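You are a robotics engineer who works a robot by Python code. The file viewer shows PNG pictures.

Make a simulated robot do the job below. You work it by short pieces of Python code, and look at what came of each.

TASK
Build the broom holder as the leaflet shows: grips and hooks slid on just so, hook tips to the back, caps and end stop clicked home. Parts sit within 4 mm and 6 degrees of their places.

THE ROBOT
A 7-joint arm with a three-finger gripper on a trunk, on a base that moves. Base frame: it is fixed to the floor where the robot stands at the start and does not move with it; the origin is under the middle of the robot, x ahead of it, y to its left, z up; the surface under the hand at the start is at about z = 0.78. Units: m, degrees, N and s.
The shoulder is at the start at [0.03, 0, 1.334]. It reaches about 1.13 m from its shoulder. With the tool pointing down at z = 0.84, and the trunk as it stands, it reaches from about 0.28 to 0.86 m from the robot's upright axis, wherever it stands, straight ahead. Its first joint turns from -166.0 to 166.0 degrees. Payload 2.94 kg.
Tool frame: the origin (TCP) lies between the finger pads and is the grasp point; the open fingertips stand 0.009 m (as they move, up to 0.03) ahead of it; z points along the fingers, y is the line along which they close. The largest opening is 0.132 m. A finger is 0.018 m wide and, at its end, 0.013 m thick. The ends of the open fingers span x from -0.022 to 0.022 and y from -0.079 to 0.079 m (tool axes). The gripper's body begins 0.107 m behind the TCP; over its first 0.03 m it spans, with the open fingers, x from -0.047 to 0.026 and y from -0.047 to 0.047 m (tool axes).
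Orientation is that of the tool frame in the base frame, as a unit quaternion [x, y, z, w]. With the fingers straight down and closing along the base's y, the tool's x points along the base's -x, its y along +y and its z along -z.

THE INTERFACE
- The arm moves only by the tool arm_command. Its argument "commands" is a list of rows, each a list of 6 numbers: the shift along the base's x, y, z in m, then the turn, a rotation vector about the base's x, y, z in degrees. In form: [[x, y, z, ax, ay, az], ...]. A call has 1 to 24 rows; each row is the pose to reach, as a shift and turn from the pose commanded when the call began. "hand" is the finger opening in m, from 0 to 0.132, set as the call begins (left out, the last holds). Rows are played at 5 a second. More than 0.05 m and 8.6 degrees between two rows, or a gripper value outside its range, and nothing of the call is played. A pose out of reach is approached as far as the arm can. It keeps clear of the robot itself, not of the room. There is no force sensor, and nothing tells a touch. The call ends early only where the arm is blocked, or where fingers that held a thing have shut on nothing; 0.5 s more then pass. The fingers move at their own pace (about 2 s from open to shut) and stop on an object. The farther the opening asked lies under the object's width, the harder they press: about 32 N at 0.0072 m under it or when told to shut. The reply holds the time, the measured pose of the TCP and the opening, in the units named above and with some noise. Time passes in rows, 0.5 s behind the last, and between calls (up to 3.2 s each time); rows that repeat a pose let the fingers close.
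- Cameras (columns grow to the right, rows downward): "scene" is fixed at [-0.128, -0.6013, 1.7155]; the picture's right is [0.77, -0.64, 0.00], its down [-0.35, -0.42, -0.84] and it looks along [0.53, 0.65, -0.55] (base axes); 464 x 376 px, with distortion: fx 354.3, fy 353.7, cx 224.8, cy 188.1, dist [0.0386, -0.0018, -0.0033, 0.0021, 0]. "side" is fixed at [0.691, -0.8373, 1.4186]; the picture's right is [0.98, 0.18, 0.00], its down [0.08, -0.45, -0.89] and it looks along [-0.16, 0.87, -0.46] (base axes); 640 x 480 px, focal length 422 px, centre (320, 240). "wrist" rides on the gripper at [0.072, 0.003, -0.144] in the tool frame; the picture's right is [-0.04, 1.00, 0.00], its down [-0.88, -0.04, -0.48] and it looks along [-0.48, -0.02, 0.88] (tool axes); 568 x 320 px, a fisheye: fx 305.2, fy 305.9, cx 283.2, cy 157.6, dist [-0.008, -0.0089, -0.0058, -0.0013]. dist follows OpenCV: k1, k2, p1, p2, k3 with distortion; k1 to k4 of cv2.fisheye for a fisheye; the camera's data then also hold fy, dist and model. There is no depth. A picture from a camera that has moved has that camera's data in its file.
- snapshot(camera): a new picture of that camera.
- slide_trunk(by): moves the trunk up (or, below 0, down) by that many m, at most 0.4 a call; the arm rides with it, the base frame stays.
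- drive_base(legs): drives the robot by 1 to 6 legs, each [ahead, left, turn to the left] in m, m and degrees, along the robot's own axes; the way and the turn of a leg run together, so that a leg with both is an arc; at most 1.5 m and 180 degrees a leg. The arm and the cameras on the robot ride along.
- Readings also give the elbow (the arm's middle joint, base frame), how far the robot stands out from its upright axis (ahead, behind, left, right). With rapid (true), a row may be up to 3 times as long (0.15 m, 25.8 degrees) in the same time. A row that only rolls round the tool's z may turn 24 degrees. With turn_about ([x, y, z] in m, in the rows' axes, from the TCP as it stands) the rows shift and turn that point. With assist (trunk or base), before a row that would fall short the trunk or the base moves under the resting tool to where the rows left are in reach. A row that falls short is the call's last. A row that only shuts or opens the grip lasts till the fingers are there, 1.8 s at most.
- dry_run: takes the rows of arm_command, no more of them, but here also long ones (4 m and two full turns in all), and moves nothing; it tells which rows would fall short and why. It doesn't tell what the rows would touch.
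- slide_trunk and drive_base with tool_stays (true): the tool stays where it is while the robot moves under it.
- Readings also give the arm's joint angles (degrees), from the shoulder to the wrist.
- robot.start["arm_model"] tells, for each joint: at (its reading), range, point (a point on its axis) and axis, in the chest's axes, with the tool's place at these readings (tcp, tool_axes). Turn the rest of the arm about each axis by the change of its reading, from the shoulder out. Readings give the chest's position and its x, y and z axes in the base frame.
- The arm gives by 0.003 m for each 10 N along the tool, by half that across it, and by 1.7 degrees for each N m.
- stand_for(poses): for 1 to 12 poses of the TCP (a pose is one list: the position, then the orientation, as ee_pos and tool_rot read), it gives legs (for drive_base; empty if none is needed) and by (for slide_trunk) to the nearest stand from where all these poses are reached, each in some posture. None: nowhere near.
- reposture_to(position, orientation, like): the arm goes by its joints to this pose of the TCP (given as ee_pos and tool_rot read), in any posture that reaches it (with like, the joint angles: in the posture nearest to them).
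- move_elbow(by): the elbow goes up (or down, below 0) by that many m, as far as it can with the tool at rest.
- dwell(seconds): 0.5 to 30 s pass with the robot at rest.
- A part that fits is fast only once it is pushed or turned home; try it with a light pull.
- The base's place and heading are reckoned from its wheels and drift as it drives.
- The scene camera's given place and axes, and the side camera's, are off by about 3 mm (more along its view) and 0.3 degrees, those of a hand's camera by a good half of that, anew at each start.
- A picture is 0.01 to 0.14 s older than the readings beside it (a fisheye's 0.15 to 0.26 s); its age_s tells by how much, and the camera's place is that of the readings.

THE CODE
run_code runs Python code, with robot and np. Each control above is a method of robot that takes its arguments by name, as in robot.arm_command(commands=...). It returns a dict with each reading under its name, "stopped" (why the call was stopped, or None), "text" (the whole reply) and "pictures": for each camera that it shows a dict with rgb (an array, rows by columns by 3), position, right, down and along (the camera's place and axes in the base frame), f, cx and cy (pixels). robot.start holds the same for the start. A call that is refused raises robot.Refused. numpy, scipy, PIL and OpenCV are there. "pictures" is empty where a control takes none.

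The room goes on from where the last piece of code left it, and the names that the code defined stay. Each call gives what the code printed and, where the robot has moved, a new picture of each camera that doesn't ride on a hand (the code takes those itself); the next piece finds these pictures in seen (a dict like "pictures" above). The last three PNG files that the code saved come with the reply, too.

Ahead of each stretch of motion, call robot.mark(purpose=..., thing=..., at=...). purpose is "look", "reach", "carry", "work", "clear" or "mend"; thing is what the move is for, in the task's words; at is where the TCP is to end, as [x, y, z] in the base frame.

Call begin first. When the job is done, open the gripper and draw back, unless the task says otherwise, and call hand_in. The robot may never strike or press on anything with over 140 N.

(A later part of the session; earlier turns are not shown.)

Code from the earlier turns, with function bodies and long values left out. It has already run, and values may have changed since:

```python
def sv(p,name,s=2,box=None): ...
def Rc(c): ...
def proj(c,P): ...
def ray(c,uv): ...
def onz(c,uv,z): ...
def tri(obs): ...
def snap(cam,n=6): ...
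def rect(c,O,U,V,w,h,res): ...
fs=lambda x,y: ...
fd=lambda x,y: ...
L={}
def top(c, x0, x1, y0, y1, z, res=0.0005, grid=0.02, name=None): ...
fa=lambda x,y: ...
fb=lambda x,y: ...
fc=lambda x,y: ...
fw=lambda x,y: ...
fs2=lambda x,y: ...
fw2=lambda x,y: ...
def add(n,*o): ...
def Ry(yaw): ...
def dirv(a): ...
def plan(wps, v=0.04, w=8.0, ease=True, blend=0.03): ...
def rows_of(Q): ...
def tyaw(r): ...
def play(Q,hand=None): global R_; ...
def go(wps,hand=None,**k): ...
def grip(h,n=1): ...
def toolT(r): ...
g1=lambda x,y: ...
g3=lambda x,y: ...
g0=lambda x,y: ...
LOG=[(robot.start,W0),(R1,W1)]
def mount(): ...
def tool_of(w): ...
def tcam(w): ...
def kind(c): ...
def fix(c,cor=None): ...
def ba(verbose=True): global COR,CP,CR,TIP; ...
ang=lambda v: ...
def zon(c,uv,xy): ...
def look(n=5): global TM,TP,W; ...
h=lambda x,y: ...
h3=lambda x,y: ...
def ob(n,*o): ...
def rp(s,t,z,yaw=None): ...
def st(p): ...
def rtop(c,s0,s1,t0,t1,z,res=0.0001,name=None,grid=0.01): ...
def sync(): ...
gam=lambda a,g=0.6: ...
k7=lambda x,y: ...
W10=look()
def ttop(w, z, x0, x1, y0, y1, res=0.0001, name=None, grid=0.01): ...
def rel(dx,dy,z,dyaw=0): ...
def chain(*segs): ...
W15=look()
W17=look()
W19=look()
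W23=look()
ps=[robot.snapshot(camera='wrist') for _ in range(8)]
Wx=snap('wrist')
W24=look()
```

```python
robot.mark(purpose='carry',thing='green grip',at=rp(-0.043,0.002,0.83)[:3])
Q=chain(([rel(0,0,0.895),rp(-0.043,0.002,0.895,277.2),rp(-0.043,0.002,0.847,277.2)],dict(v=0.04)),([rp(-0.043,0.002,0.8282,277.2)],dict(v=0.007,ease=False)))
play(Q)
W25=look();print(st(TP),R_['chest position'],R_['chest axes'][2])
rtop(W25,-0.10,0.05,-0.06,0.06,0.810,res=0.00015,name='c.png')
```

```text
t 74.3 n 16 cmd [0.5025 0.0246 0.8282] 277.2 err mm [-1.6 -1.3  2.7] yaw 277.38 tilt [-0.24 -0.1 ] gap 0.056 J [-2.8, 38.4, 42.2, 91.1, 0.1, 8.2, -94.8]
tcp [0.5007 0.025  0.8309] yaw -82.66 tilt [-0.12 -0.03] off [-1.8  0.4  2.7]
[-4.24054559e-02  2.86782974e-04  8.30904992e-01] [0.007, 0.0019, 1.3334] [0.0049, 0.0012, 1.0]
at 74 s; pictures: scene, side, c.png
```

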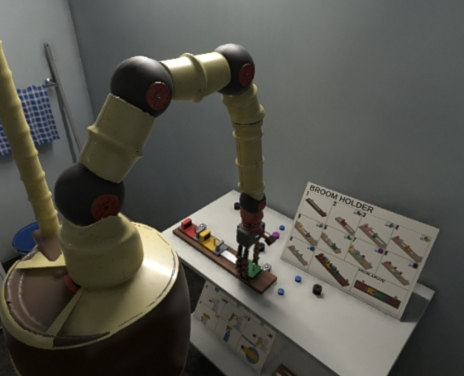

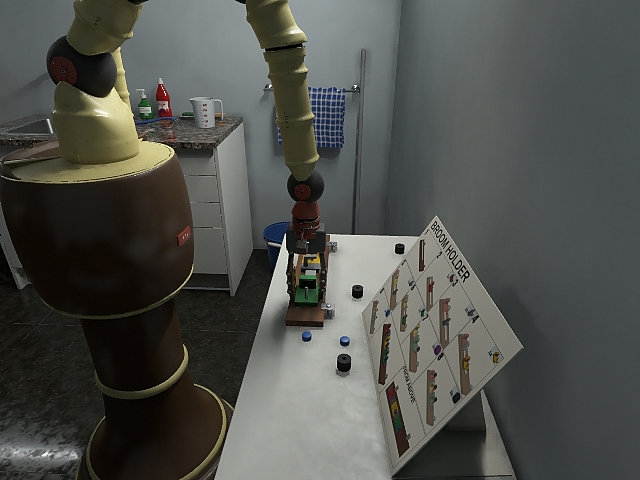

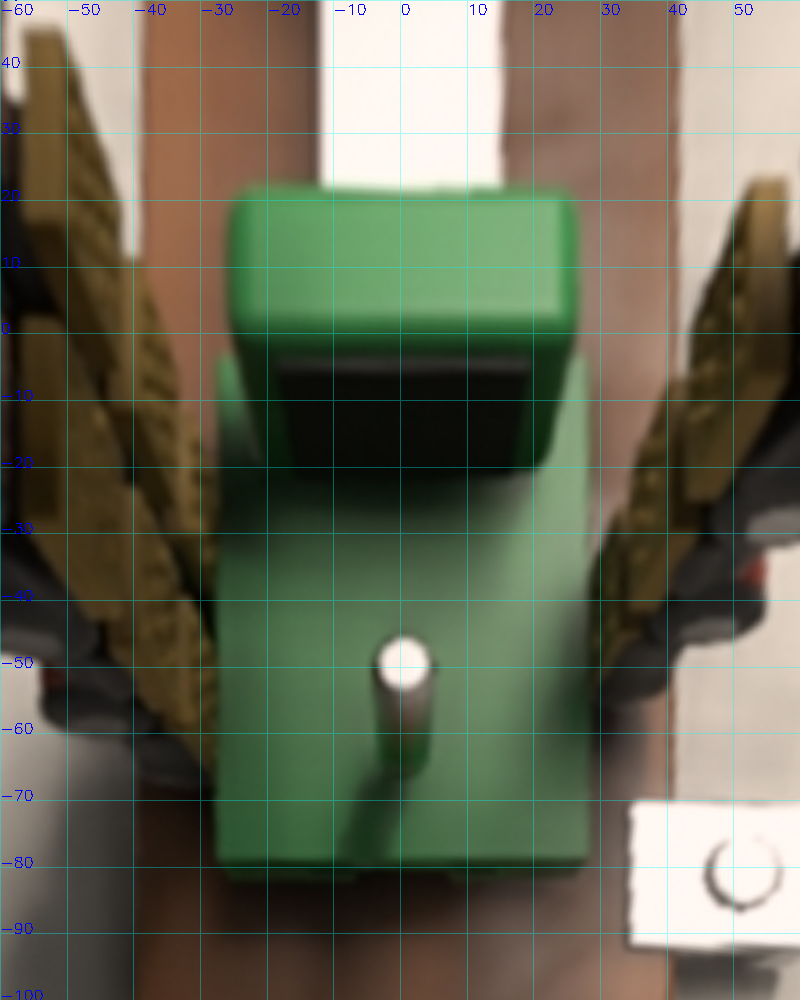

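```python
robot.mark(purpose='work',thing='green grip',at=rp(0.042,0.002,0.83)[:3])
play([rp(s,0.0027,0.8282,277.1) for s in(-0.039,-0.034,-0.029)])
look(2);lag=-0.029-(st(TP)[0]+st(R_['ee_pos'])[0])/2;print('lag',lag,R_['chest position'])
if lag<0.0035:
    play(chain(([rp(0.036,0.0027,0.829,277.1)],dict(v=0.022)),([rp(0.046,0.0027,0.829,277.1)],dict(v=0.004,ease=False))))
W26=look();print(st(TP),R_['chest position'],R_['chest axes'][2])
rtop(W26,-0.035,0.135,-0.06,0.06,0.8105,res=0.00015,name='c.png');sv(W26,'a.png',2.5)
```

```text
t 75.2 n 3 cmd [0.5014 0.0386 0.8282] 277.1 err mm [-1.3 -2.3  3. ] yaw 277.54 tilt [-0.08 -0.09] gap 0.056 J [-4.5, 38.5, 42.2, 91.0, 0.1, 8.2, -93.1]
tcp [0.5005 0.0384 0.8293] yaw -82.58 tilt [-0.15 -0.11] off [-0.9 -0.2  1.1]
lag 0.00111026238051129 [0.0067, 0.0021, 1.3333]
t 77.0 n 8 cmd [0.4918 0.113  0.829 ] 277.1 err mm [-0.6 -6.5  1.9] yaw 277.06 tilt [ 0.11 -0.4 ] gap 0.056 J [-13.5, 38.2, 42.4, 91.0, -3.4, 8.1, -80.3]
tcp [0.4904 0.1084 0.8317] yaw -83.03 tilt [ 0.08 -0.42] off [-1.4 -4.5  2.7]
[4.16691072e-02 7.15975365e-04 8.31681753e-01] [0.0071, 0.0001, 1.3337] [0.0053, -0.0003, 1.0]
at 77 s; pictures: scene, side, c.png, a.png
```

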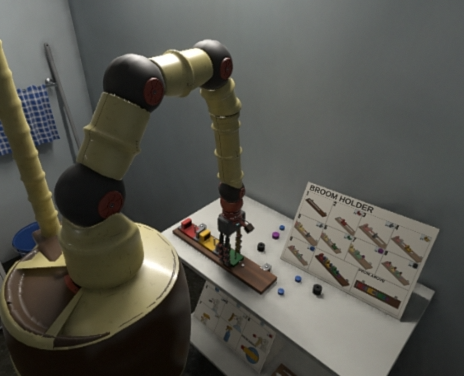

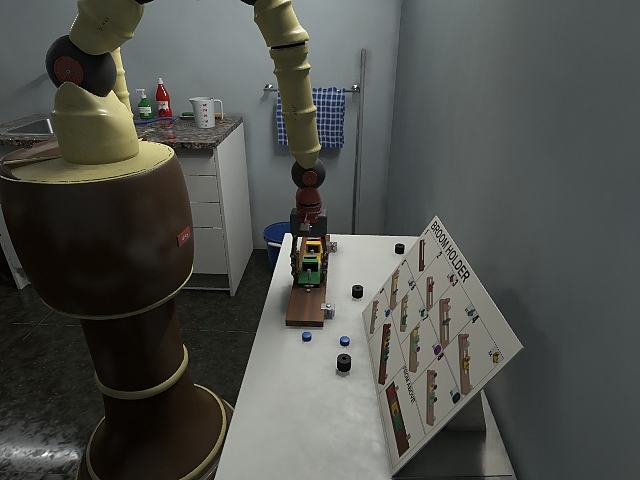

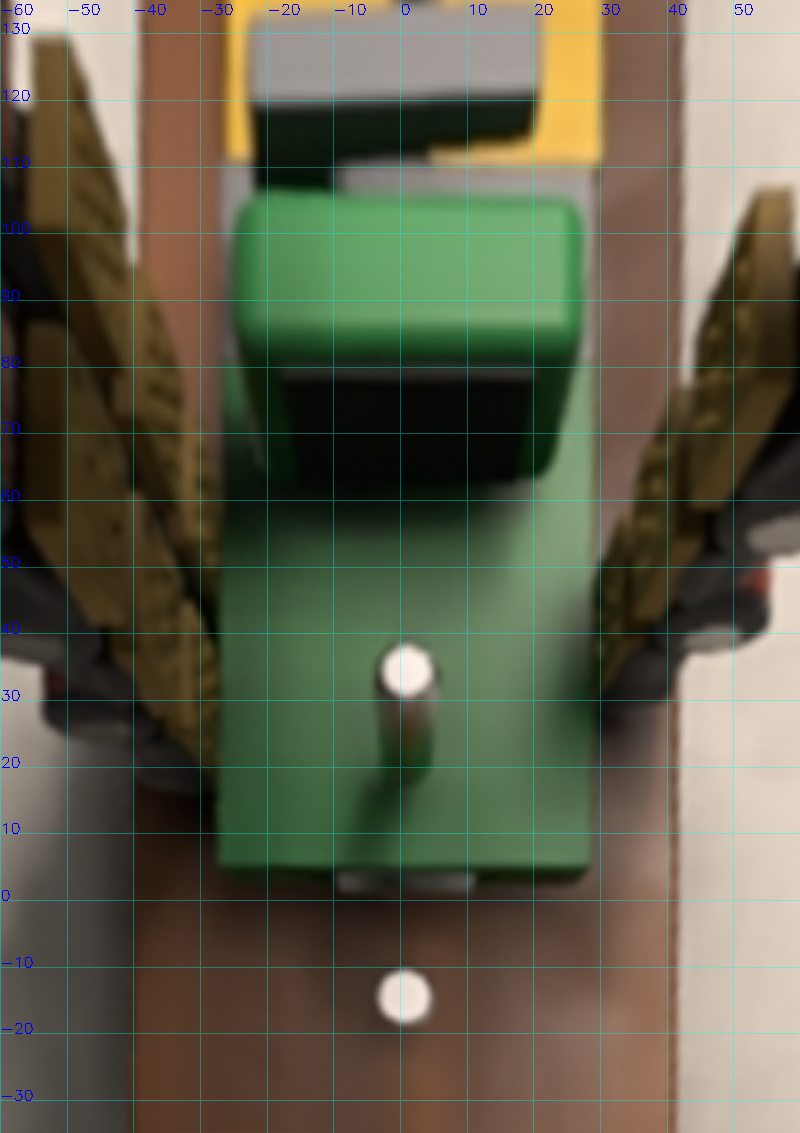

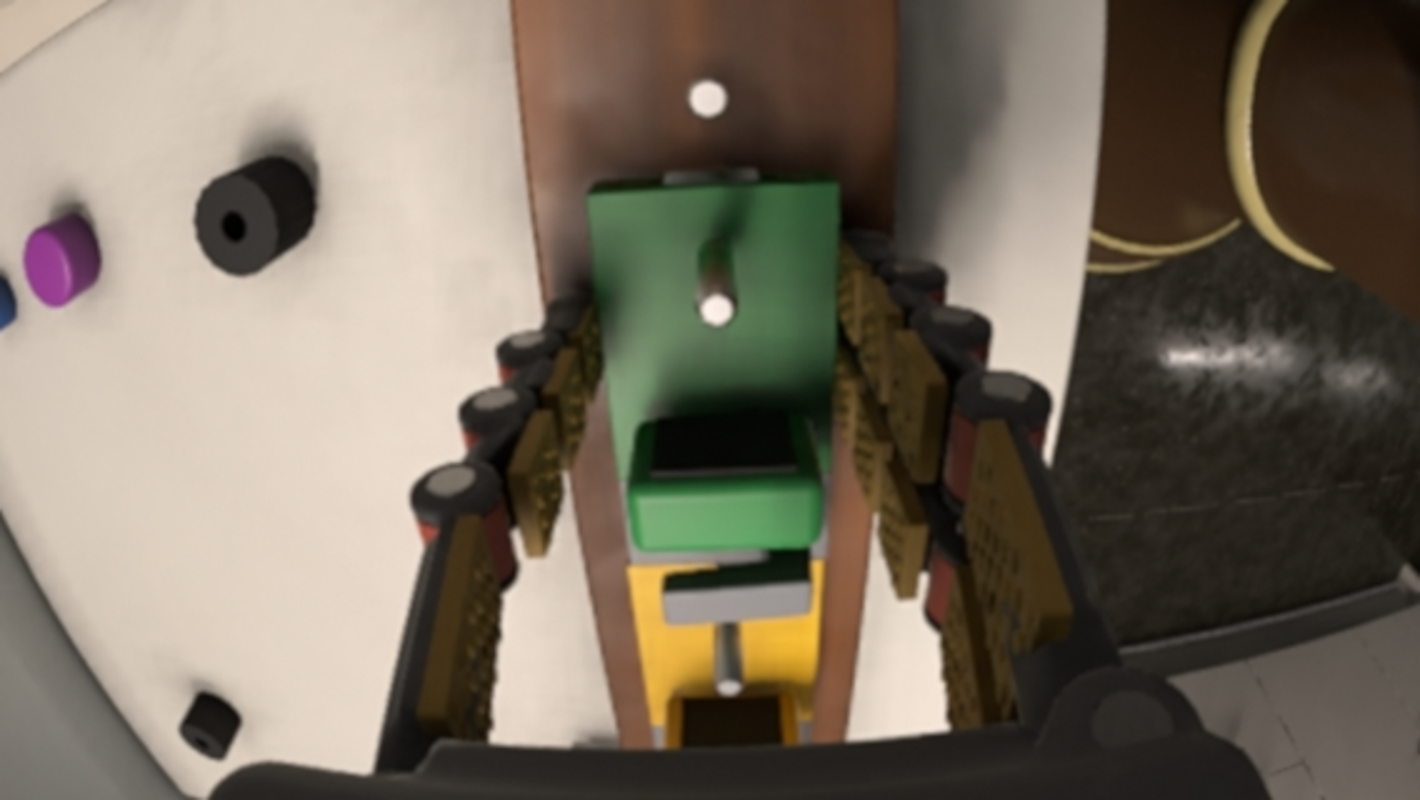

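```python
ob('stop',(W15,g0(362,95)),(W17,g0(121,464)),(W26,g0(47,268)));print(L['stop'])
ob('rol2',(W17,g0(309,477)),(W19,g0(1007,143)),(W26,g0(233,226)));print(L['rol2'])
ob('rol3',(W19,g0(137,194)),(W23,g0(444,338)));print(L['rol3'])
ob('b3',(W15,g0(385,277)),(W17,g0(53,479)));print(L['b3'])
ob('peg',(W26,g0(708,98)),(W19,g0(1157,441)));print(L['peg'],st(L['peg']))
ob('rol1',(W10,(169/2-.5,127/2-.5)));print(L['rol1'])
robot.mark(purpose='clear',thing='green grip',at=rp(0.043,0.002,0.89)[:3])
play([rp(0.0435,0.0025,0.830,277.1)],hand=0.070)
sp=L['stop']
robot.mark(purpose='reach',thing='end stop',at=[sp[0],sp[1],0.813])
Q=plan([rp(0.0435,0.0025,0.915,277.1),[sp[0],sp[1],0.90,192],[sp[0]+0.0018,sp[1],0.845,192]],v=0.04,w=8.4,blend=0.02)
print(Q.round(3))
play(Q[:4]);play(Q[4:],hand=0.044)
W27=look();print(R_['chest position'],R_['chest axes'][2])
sv(W27,'a.png',2.5);ttop(W27,TP[2]-0.795,-0.03,0.03,-0.04,0.04,name='b.png')
```

```text
[0.72002319 0.10132009 0.79262551]
[0.62235621 0.08656482 0.80178081]
[0.72783249 0.34306786 0.80349079]
[0.77803455 0.12025116 0.78674338]
[0.49771176 0.05328345 0.80299744] [-0.01395076  0.00093472  0.80299744]
[ 0.62096554 -0.17782933  0.80263224]
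t 78.1 n 1 cmd [0.4919 0.1105 0.83  ] 277.1 err mm [-1.3  0.4  2. ] yaw 277.38 tilt [ 0.17 -0.15] gap 0.0699 J [-13.4, 38.2, 42.4, 91.0, -0.6, 8.0, -83.5]
[[4.92000e-01 1.10000e-01 8.42000e-01 2.77100e+02]
 [4.92000e-01 1.10000e-01 8.67000e-01 2.77100e+02]
 [4.93000e-01 1.10000e-01 9.04000e-01 2.76557e+02]
 [5.14000e-01 1.10000e-01 9.14000e-01 2.68887e+02]
 [5.35000e-01 1.09000e-01 9.12000e-01 2.61076e+02]
 [5.56000e-01 1.08000e-01 9.11000e-01 2.53265e+02]
 [5.77000e-01 1.07000e-01 9.09000e-01 2.45455e+02]
 [5.98000e-01 1.06000e-01 9.08000e-01 2.37644e+02]
 [6.19000e-01 1.05000e-01 9.07000e-01 2.29833e+02]
 [6.40000e-01 1.05000e-01 9.05000e-01 2.22023e+02]
 [6.60000e-01 1.04000e-01 9.04000e-01 2.14212e+02]
 [6.81000e-01 1.03000e-01 9.03000e-01 2.06402e+02]
 [7.02000e-01 1.02000e-01 9.01000e-01 1.98591e+02]
 [7.21000e-01 1.01000e-01 8.82000e-01 1.92038e+02]
 [7.21000e-01 1.01000e-01 8.57000e-01 1.92000e+02]
 [7.22000e-01 1.01000e-01 8.45000e-01 1.92000e+02]]
t 79.4 n 4 cmd [0.5139 0.1096 0.9136] 268.9 err mm [ 0.6 -1.4 -1.1] yaw 268.87 tilt [-0.25 -0.24] gap 0.0699 J [-12.6, 31.1, 36.8, 96.3, -0.3, 15.6, -76.2]
t 82.1 n 12 cmd [0.7218 0.1013 0.845 ] 192.0 err mm [ 0.3 -1.2  2.1] yaw 192.4 tilt [-0.1  -0.13] gap 0.044 J [-8.2, 59.6, 23.4, 61.8, 0.0, 34.9, -4.2]
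tcp [0.7225 0.1025 0.8469] yaw -167.71 tilt [-0.05  0.05] off [0.7 1.1 1.9]
[0.0083, 0.0021, 1.3327] [0.0067, 0.0018, 1.0]
at 82 s; pictures: scene, side, a.png, b.png
```

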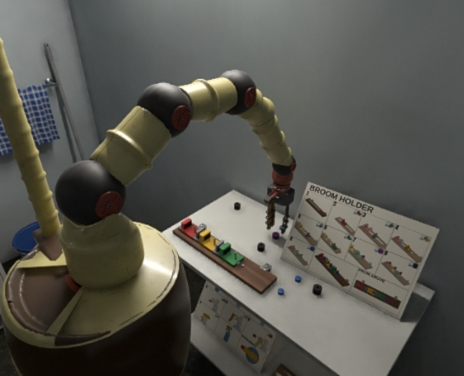

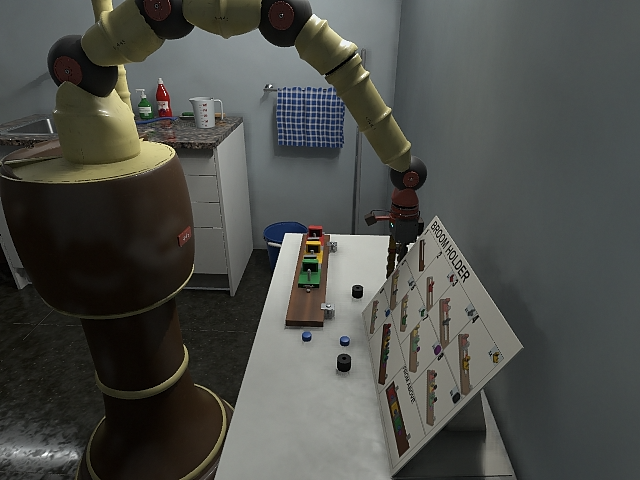

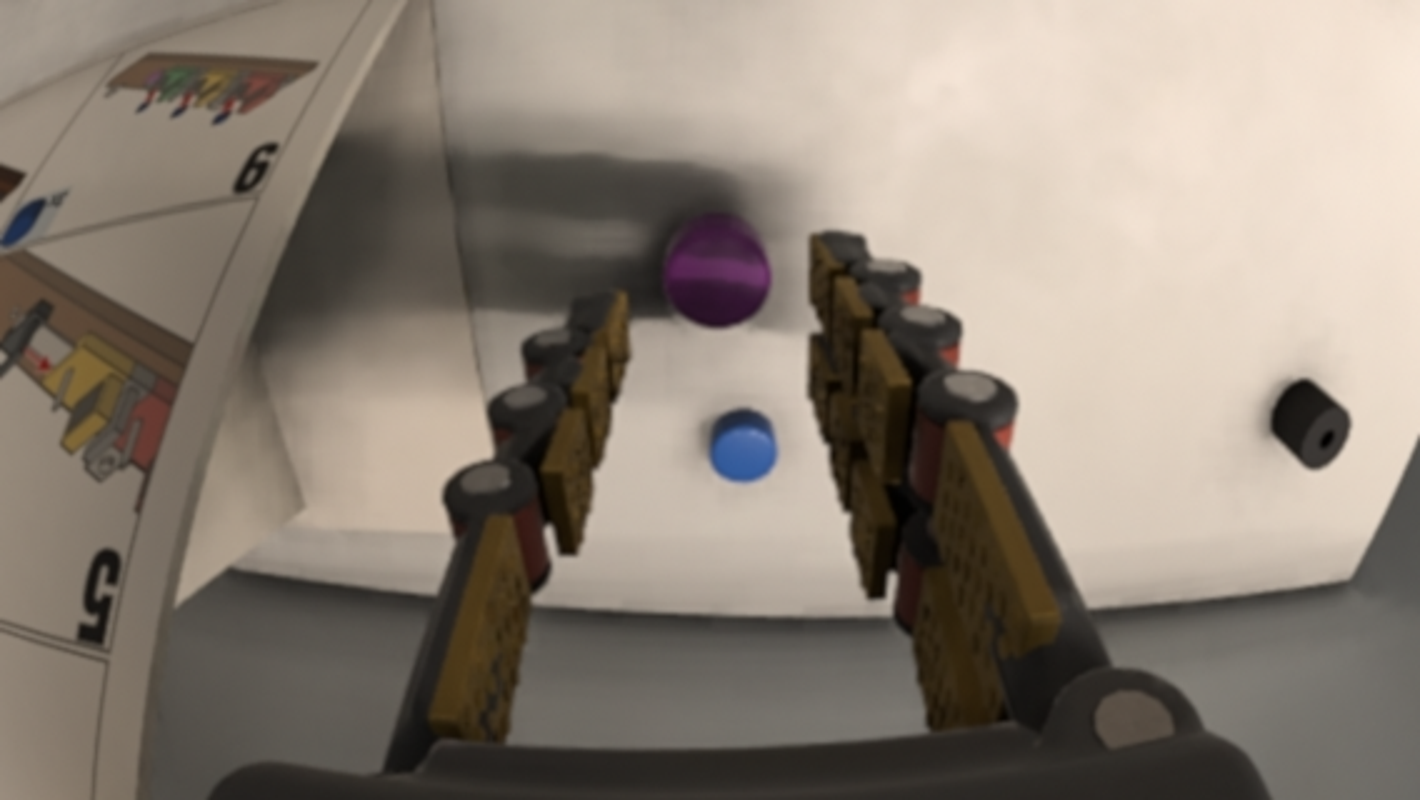

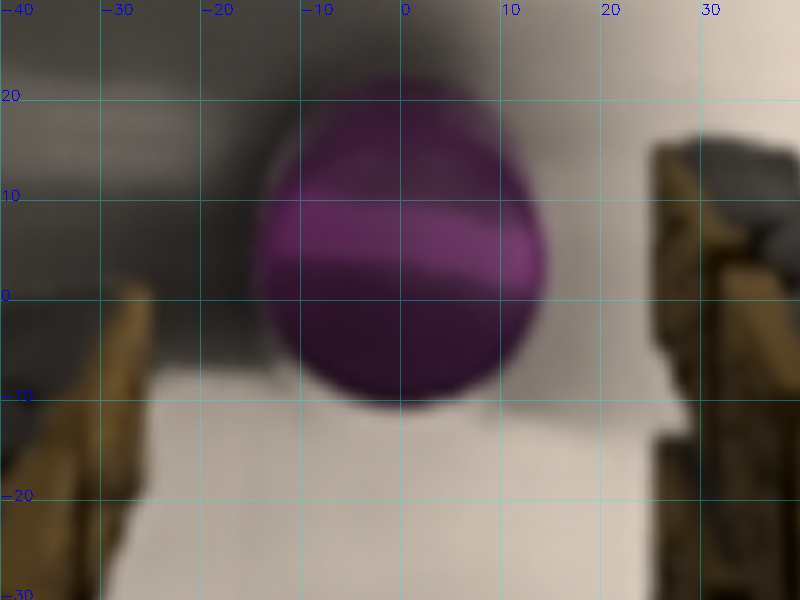

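```python
go([rel(0.0038,0,0.8115)],v=0.02)
grip(0.018,1)
W28=look();print(R_['chest position'],R_['chest axes'][2]);ZG=(TP[2]+R_['ee_pos'][2])/2
ttop(W28,TP[2]-0.795,-0.03,0.03,-0.04,0.04,res=0.00008,name='b.png');sv(gam(W28['rgb']),'a.png',8,(220,70,360,190))
```

```text
t 83.4 n 4 cmd [0.7181 0.1005 0.8115] 192.0 err mm [-1.4 -0.6  2.7] yaw 192.4 tilt [ 0.01 -0.11] gap 0.044 J [-8.2, 62.7, 23.8, 60.1, 0.0, 33.1, -4.2]
t 84.3 n 1 cmd [0.7181 0.1005 0.8115] 192.0 err mm [-3.  -0.6  0.7] yaw 192.4 tilt [-0.09 -0.24] gap 0.0294 J [-8.3, 62.8, 23.8, 60.0, -0.1, 33.1, -4.1]
tcp [0.7171 0.101  0.8125] yaw -167.56 tilt [-0.08 -0.09] off [-1.   0.5  1. ]
[0.0083, 0.002, 1.3327] [0.0067, 0.0018, 1.0]
at 84 s; pictures: scene, side, b.png, a.png
```

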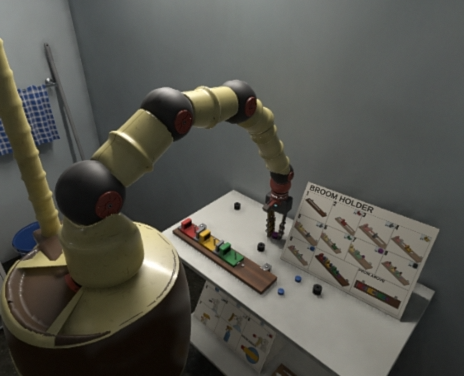

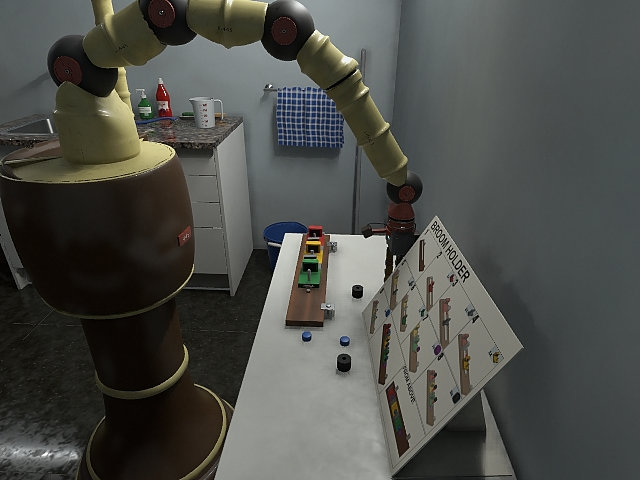

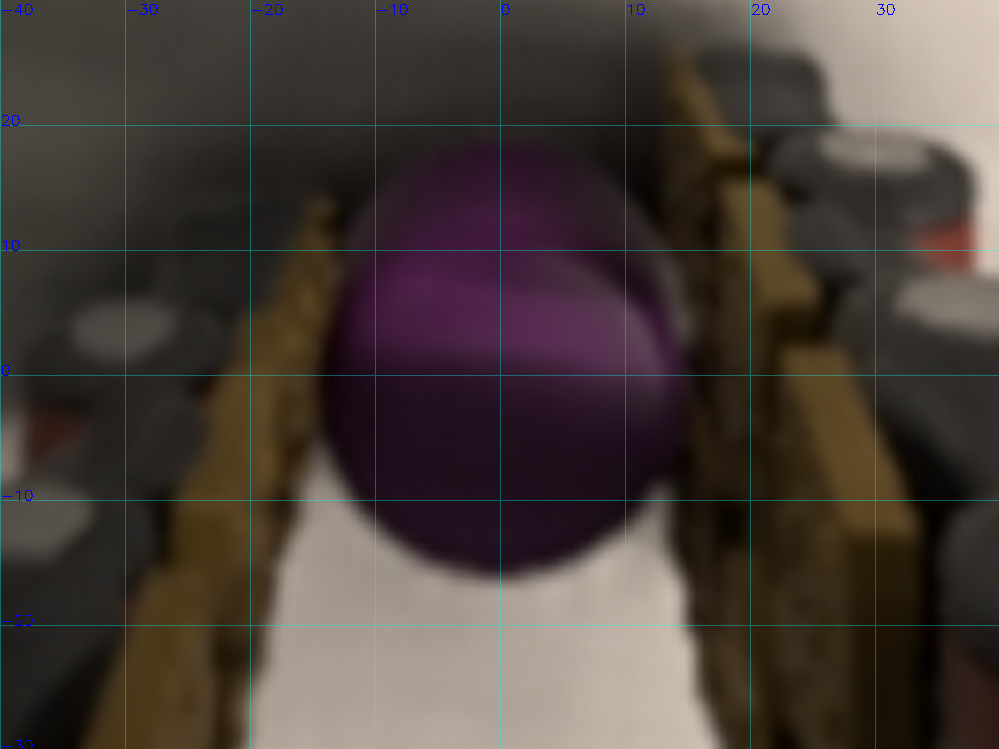

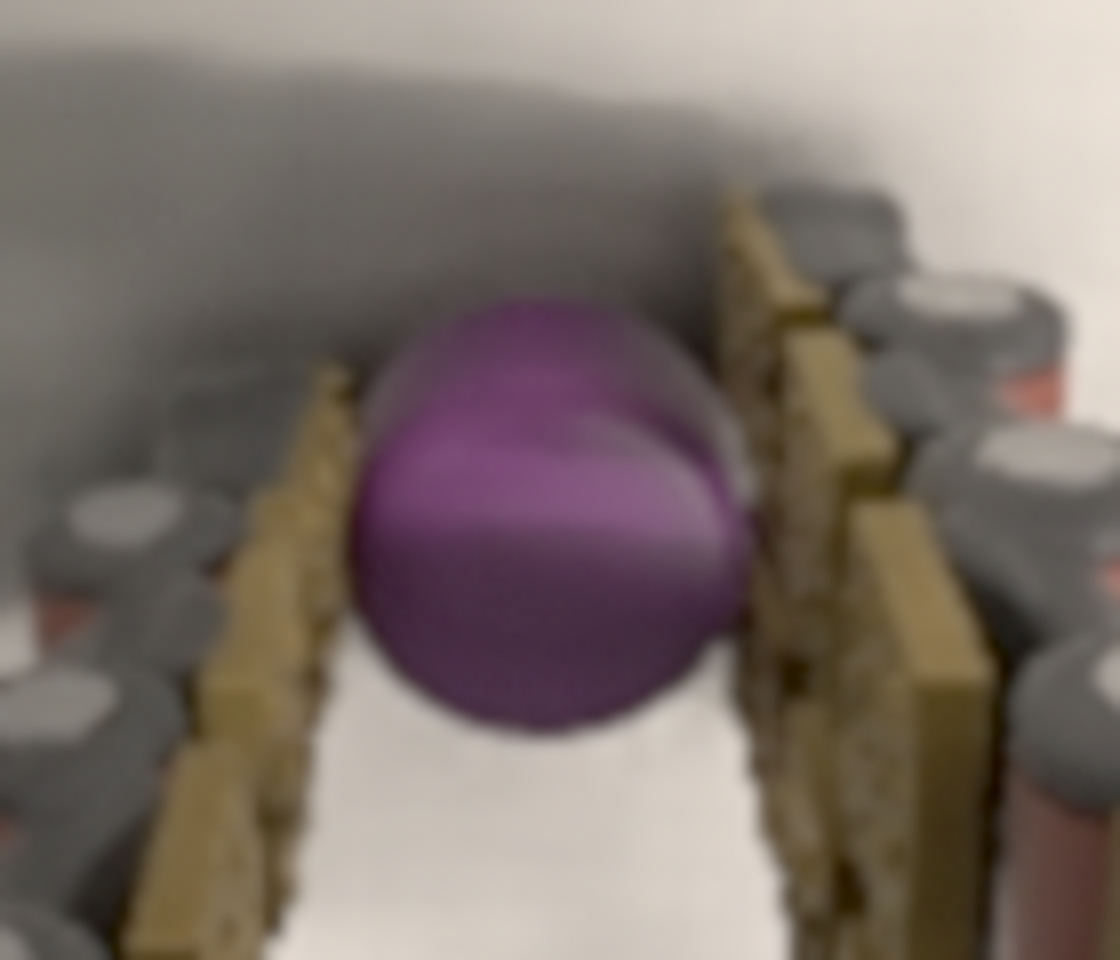

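```python
robot.mark(purpose='carry',thing='end stop',at=rp(-0.0145,0.002,0.83)[:3])
go([rel(0.004,0,0.885),[0.64,0.095,0.897,215],rp(-0.0145,0.002,0.895,293)],v=0.04,w=8.4,blend=0.025)
W29=look();print(st(TP),R_['chest position'],R_['chest axes'][2])
sv(W29,'a.png',2.5);ttop(W29,TP[2]-0.8035,-0.07,0.09,-0.08,0.06,res=0.00014,name='b.png');ttop(W29,0.0175,-0.03,0.03,-0.04,0.04,res=0.00008,name='c.png')
```

```text
t 88.0 n 16 cmd [0.4988 0.0529 0.895 ] 293.0 err mm [-3.  -1.9  1.8] yaw 293.26 tilt [ 0.19 -0.13] gap 0.0294 J [-6.2, 30.1, 40.4, 97.4, -0.5, 11.8, -106.6]
tcp [0.4977 0.0532 0.8966] yaw -66.67 tilt [ 0.03 -0.18] off [-1.1  0.3  1.6]
[-0.01400639  0.00090471  0.89660109] [0.0062, 0.002, 1.3334] [0.0049, 0.0014, 1.0]
at 88 s; pictures: scene, side, a.png, b.png, c.png
```

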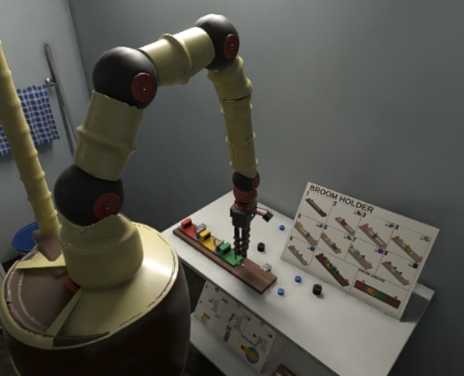

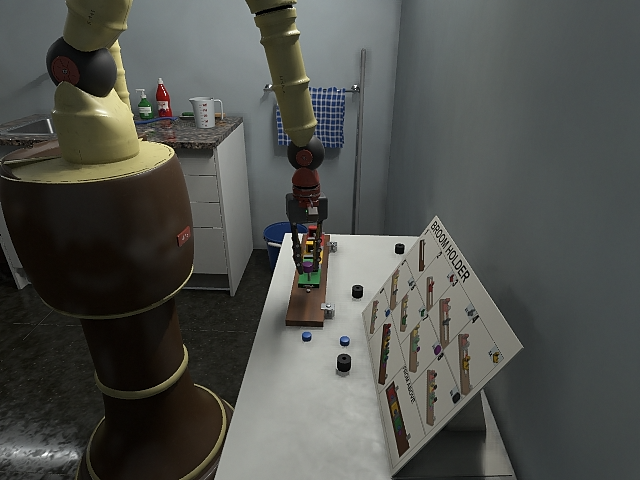

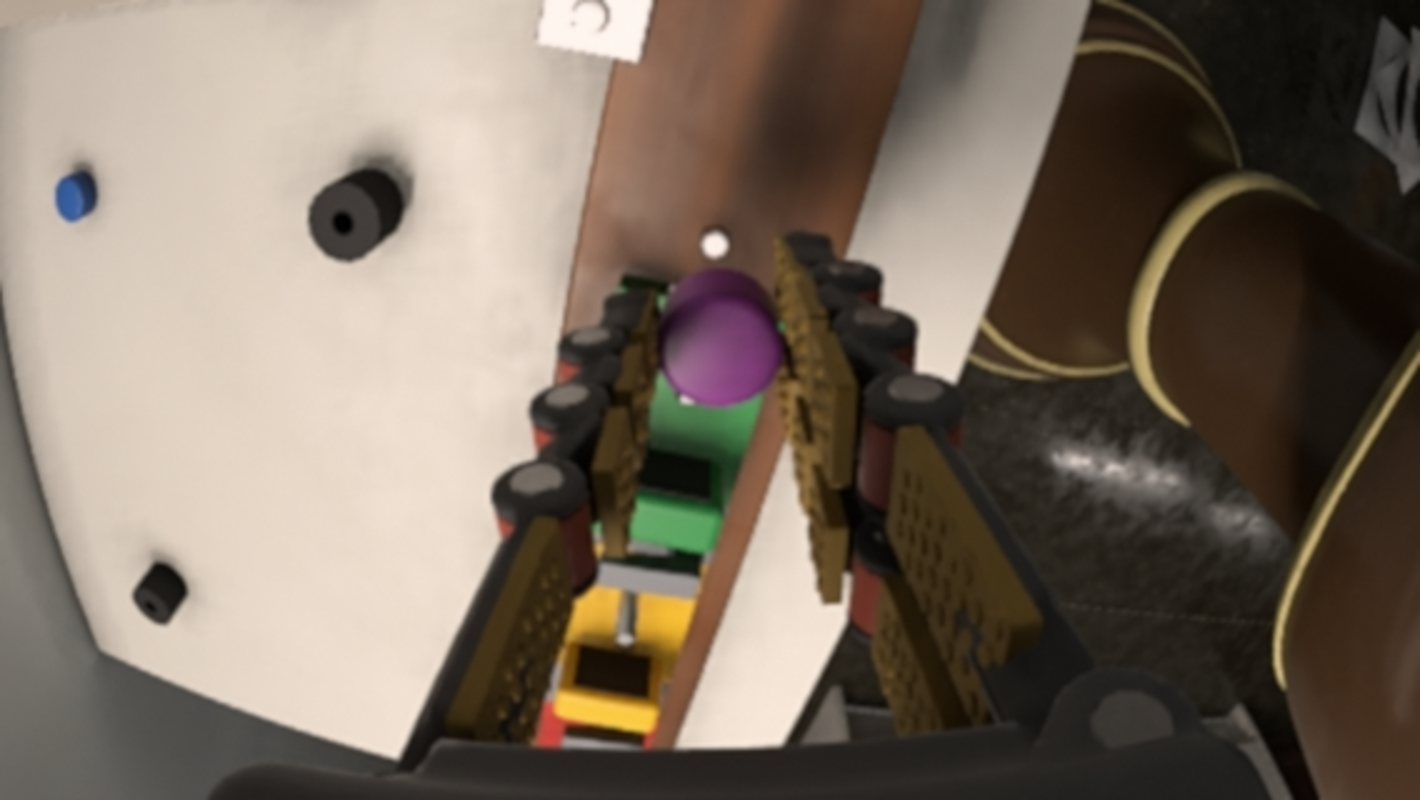

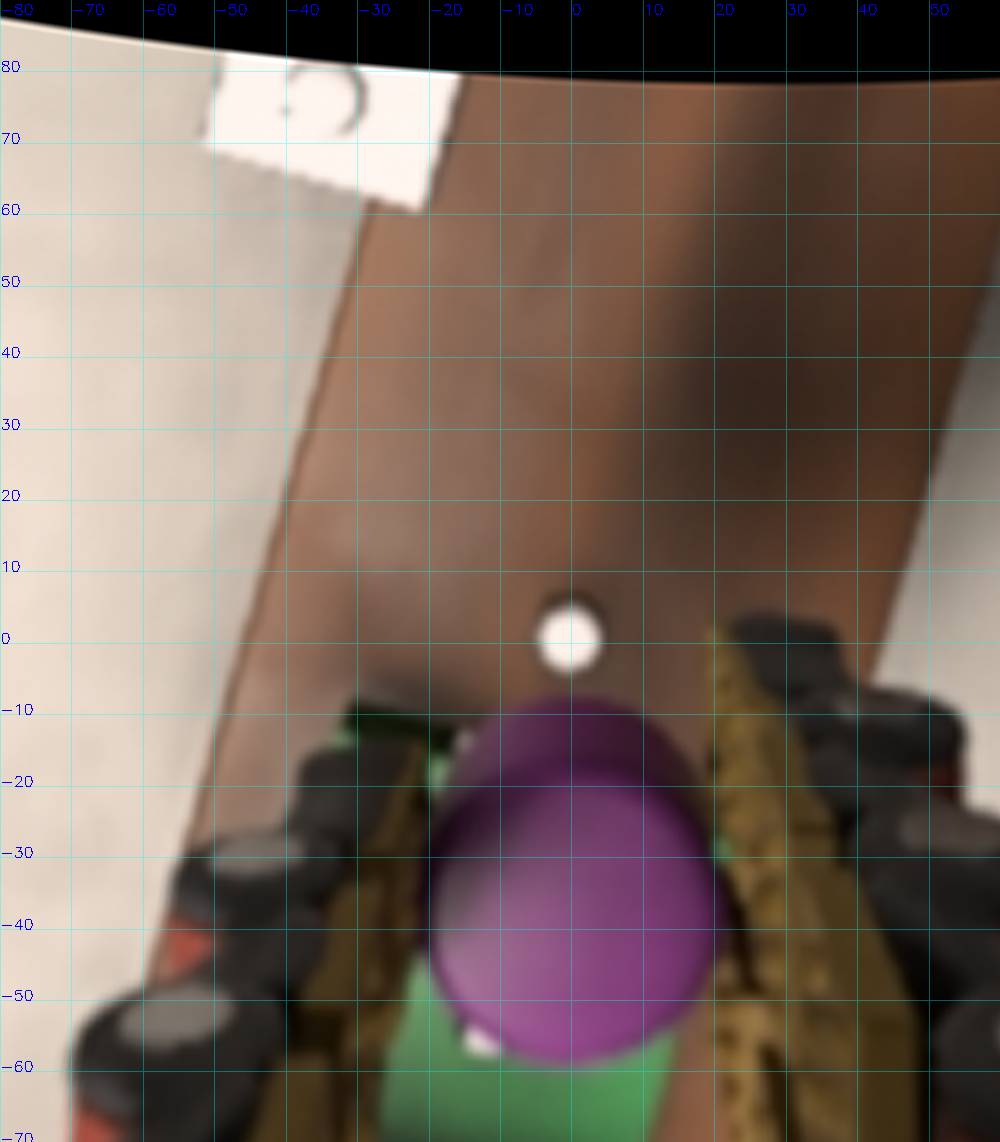

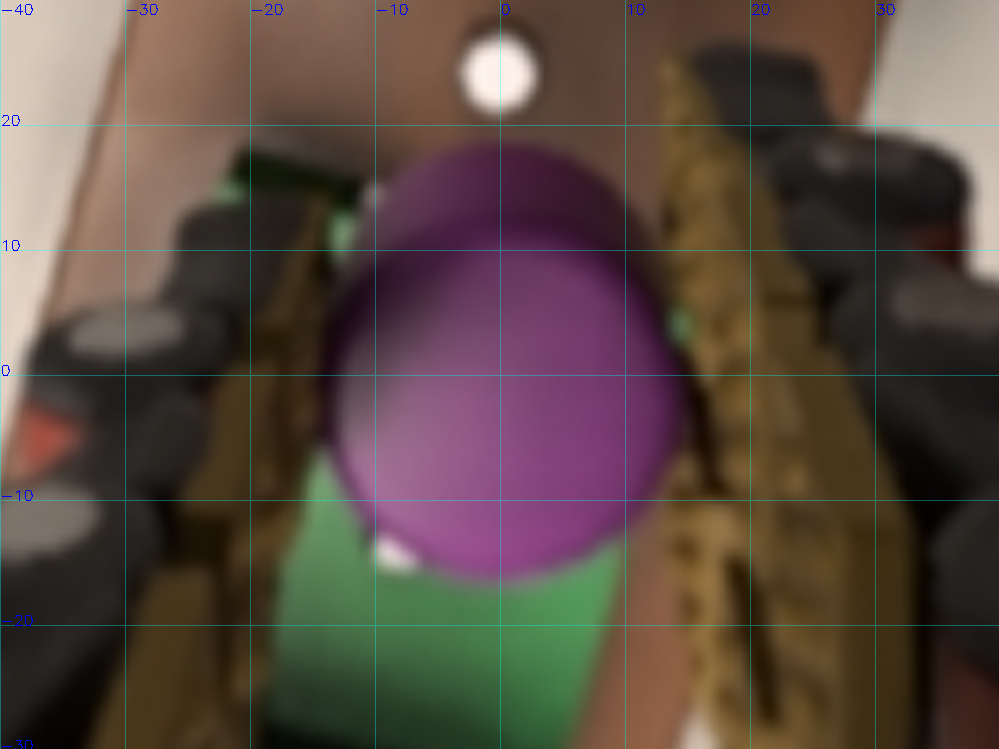

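```python
go([rel(0.0019,-0.0006,0.839)],v=0.018)
W30=look();print(st(TP),R_['chest position'],R_['chest axes'][2]);D=snap('side')
ttop(W30,TP[2]-0.7995,-0.07,0.09,-0.08,0.06,res=0.00014,name='b.png');ttop(W29,0.8967-0.7995,-0.07,0.09,-0.08,0.06,res=0.00014,name='c.png');sv(gam(D['rgb']),'a.png',14,(280,255,340,315))
```

```text
t 89.5 n 6 cmd [0.5001 0.0514 0.839 ] 293.0 err mm [-2.3 -0.5  2.2] yaw 293.26 tilt [ 0.19 -0.13] gap 0.0294 J [-6.1, 37.1, 42.0, 92.3, -0.9, 8.3, -106.2]
tcp [0.4972 0.052  0.8401] yaw -66.78 tilt [ 0.02 -0.25] off [-2.9  0.6  1.1]
[-1.51605748e-02  2.57942272e-04  8.40122071e-01] [0.0065, 0.002, 1.3334] [0.0051, 0.0015, 1.0]
at 90 s; pictures: scene, side, b.png, c.png, a.png
```

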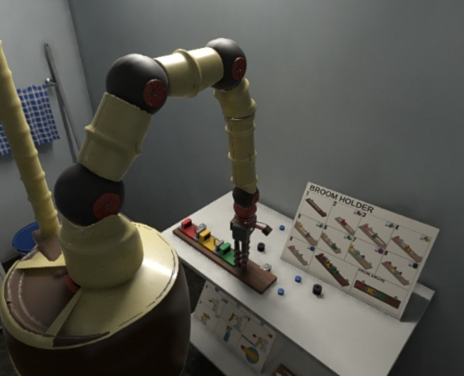

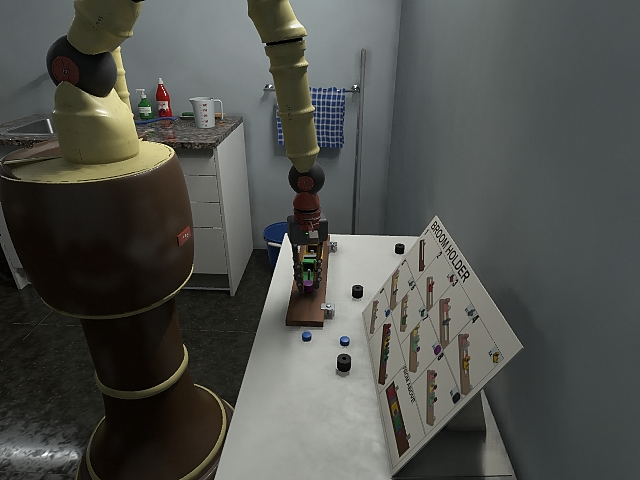

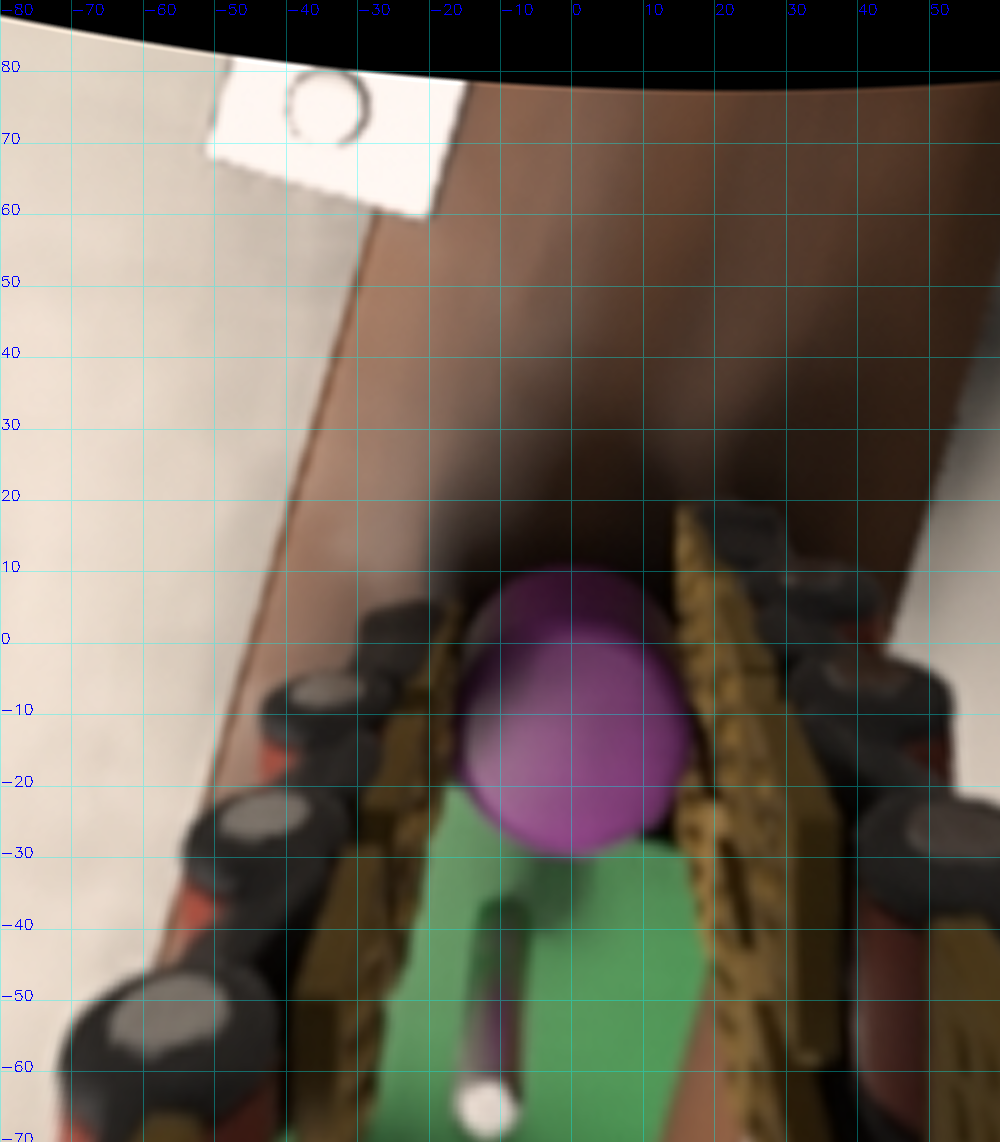

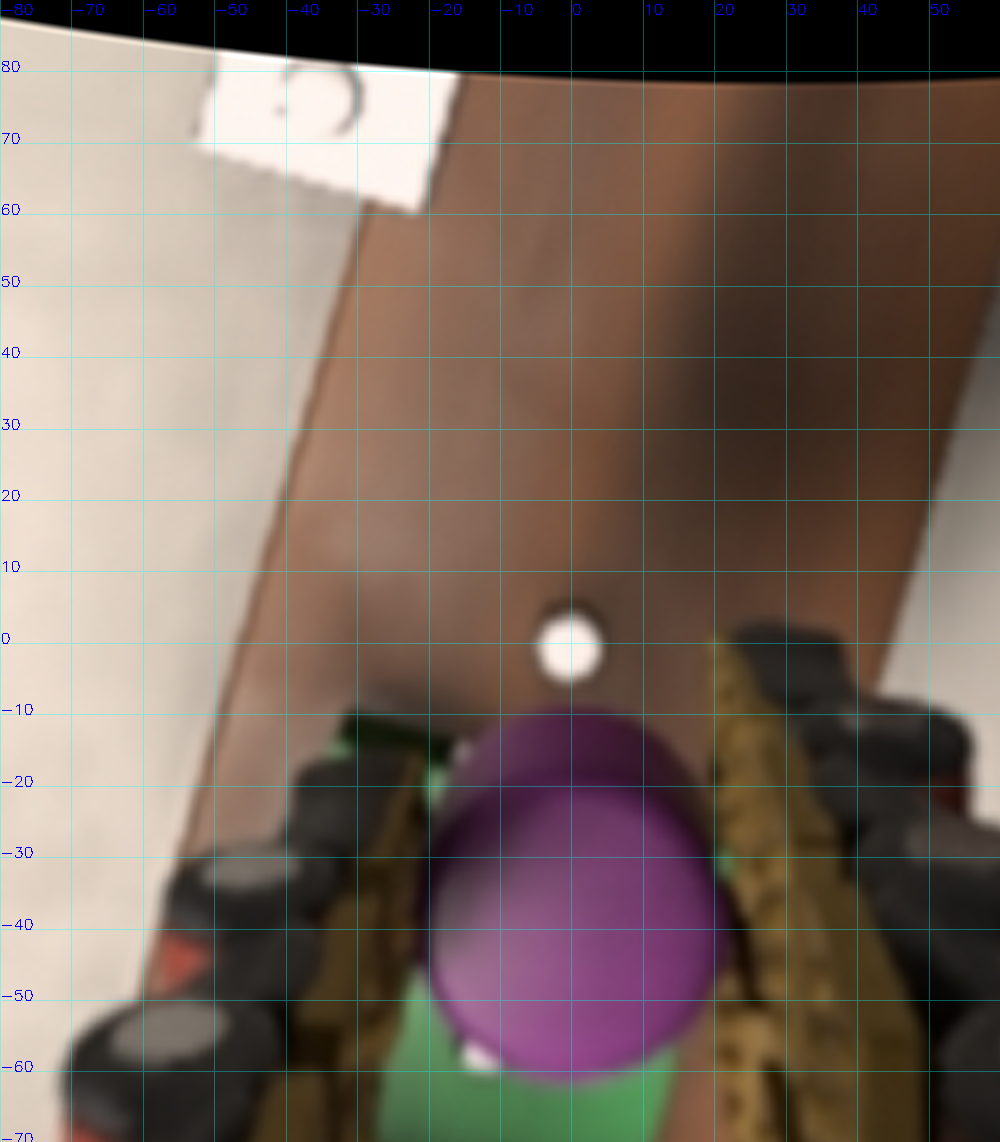

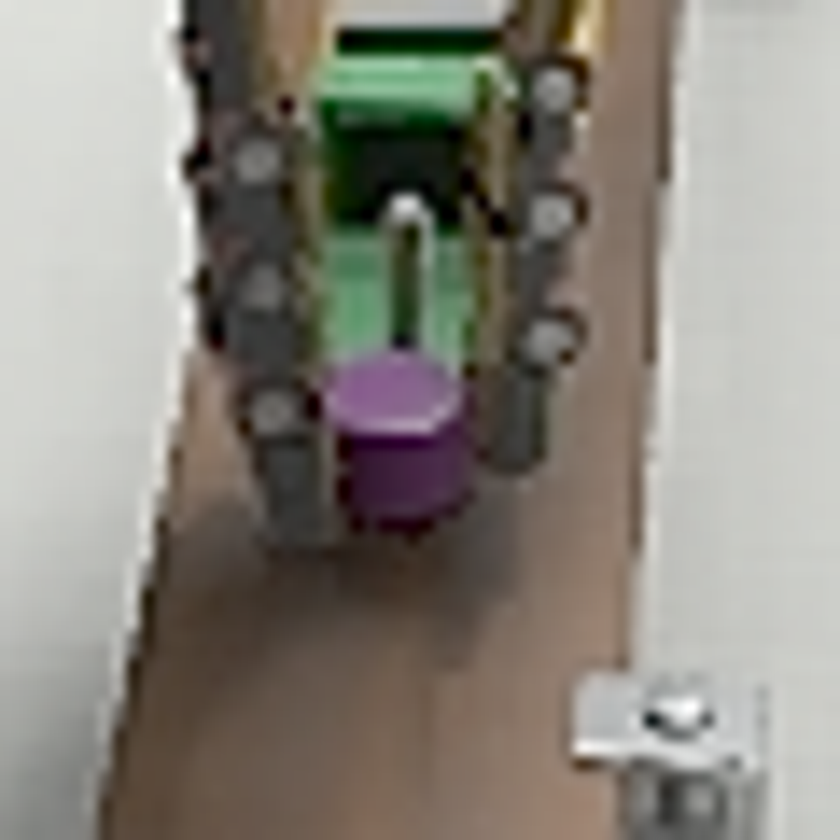

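```python
robot.mark(purpose='work',thing='end stop',at=rp(-0.0145,0.002,0.829)[:3])
def state():
    look(4);print('z',round((TP[2]+R_['ee_pos'][2])/2,4),'chest',R_['chest position'],R_['chest axes'][2])
play([rel(0.0009,0.0005,z) for z in(0.838,0.836,0.834,0.832,0.830)])
state();W31=W;D=snap('side')
ttop(W31,TP[2]-0.7995,-0.07,0.09,-0.08,0.06,res=0.00014,name='b.png');ttop(W31,0.0175,-0.03,0.03,-0.04,0.04,res=0.00008,name='c.png');sv(gam(D['rgb']),'a.png',14,(280,255,340,315))
```

```text
t 90.9 n 5 cmd [0.5    0.0503 0.83  ] 293.0 err mm [-0.4 -0.7  1.3] yaw 293.26 tilt [ 0.03 -0.16] gap 0.0294 J [-6.0, 38.3, 42.1, 91.4, -0.9, 8.0, -106.3]
tcp [0.4986 0.0508 0.8321] yaw -66.86 tilt [-0.05 -0.11] off [-1.4  0.5  2.1]
z 0.8317 chest [0.0064, 0.0019, 1.3334] [0.005, 0.0014, 1.0]
at 91 s; pictures: scene, side, b.png, c.png, a.png
```

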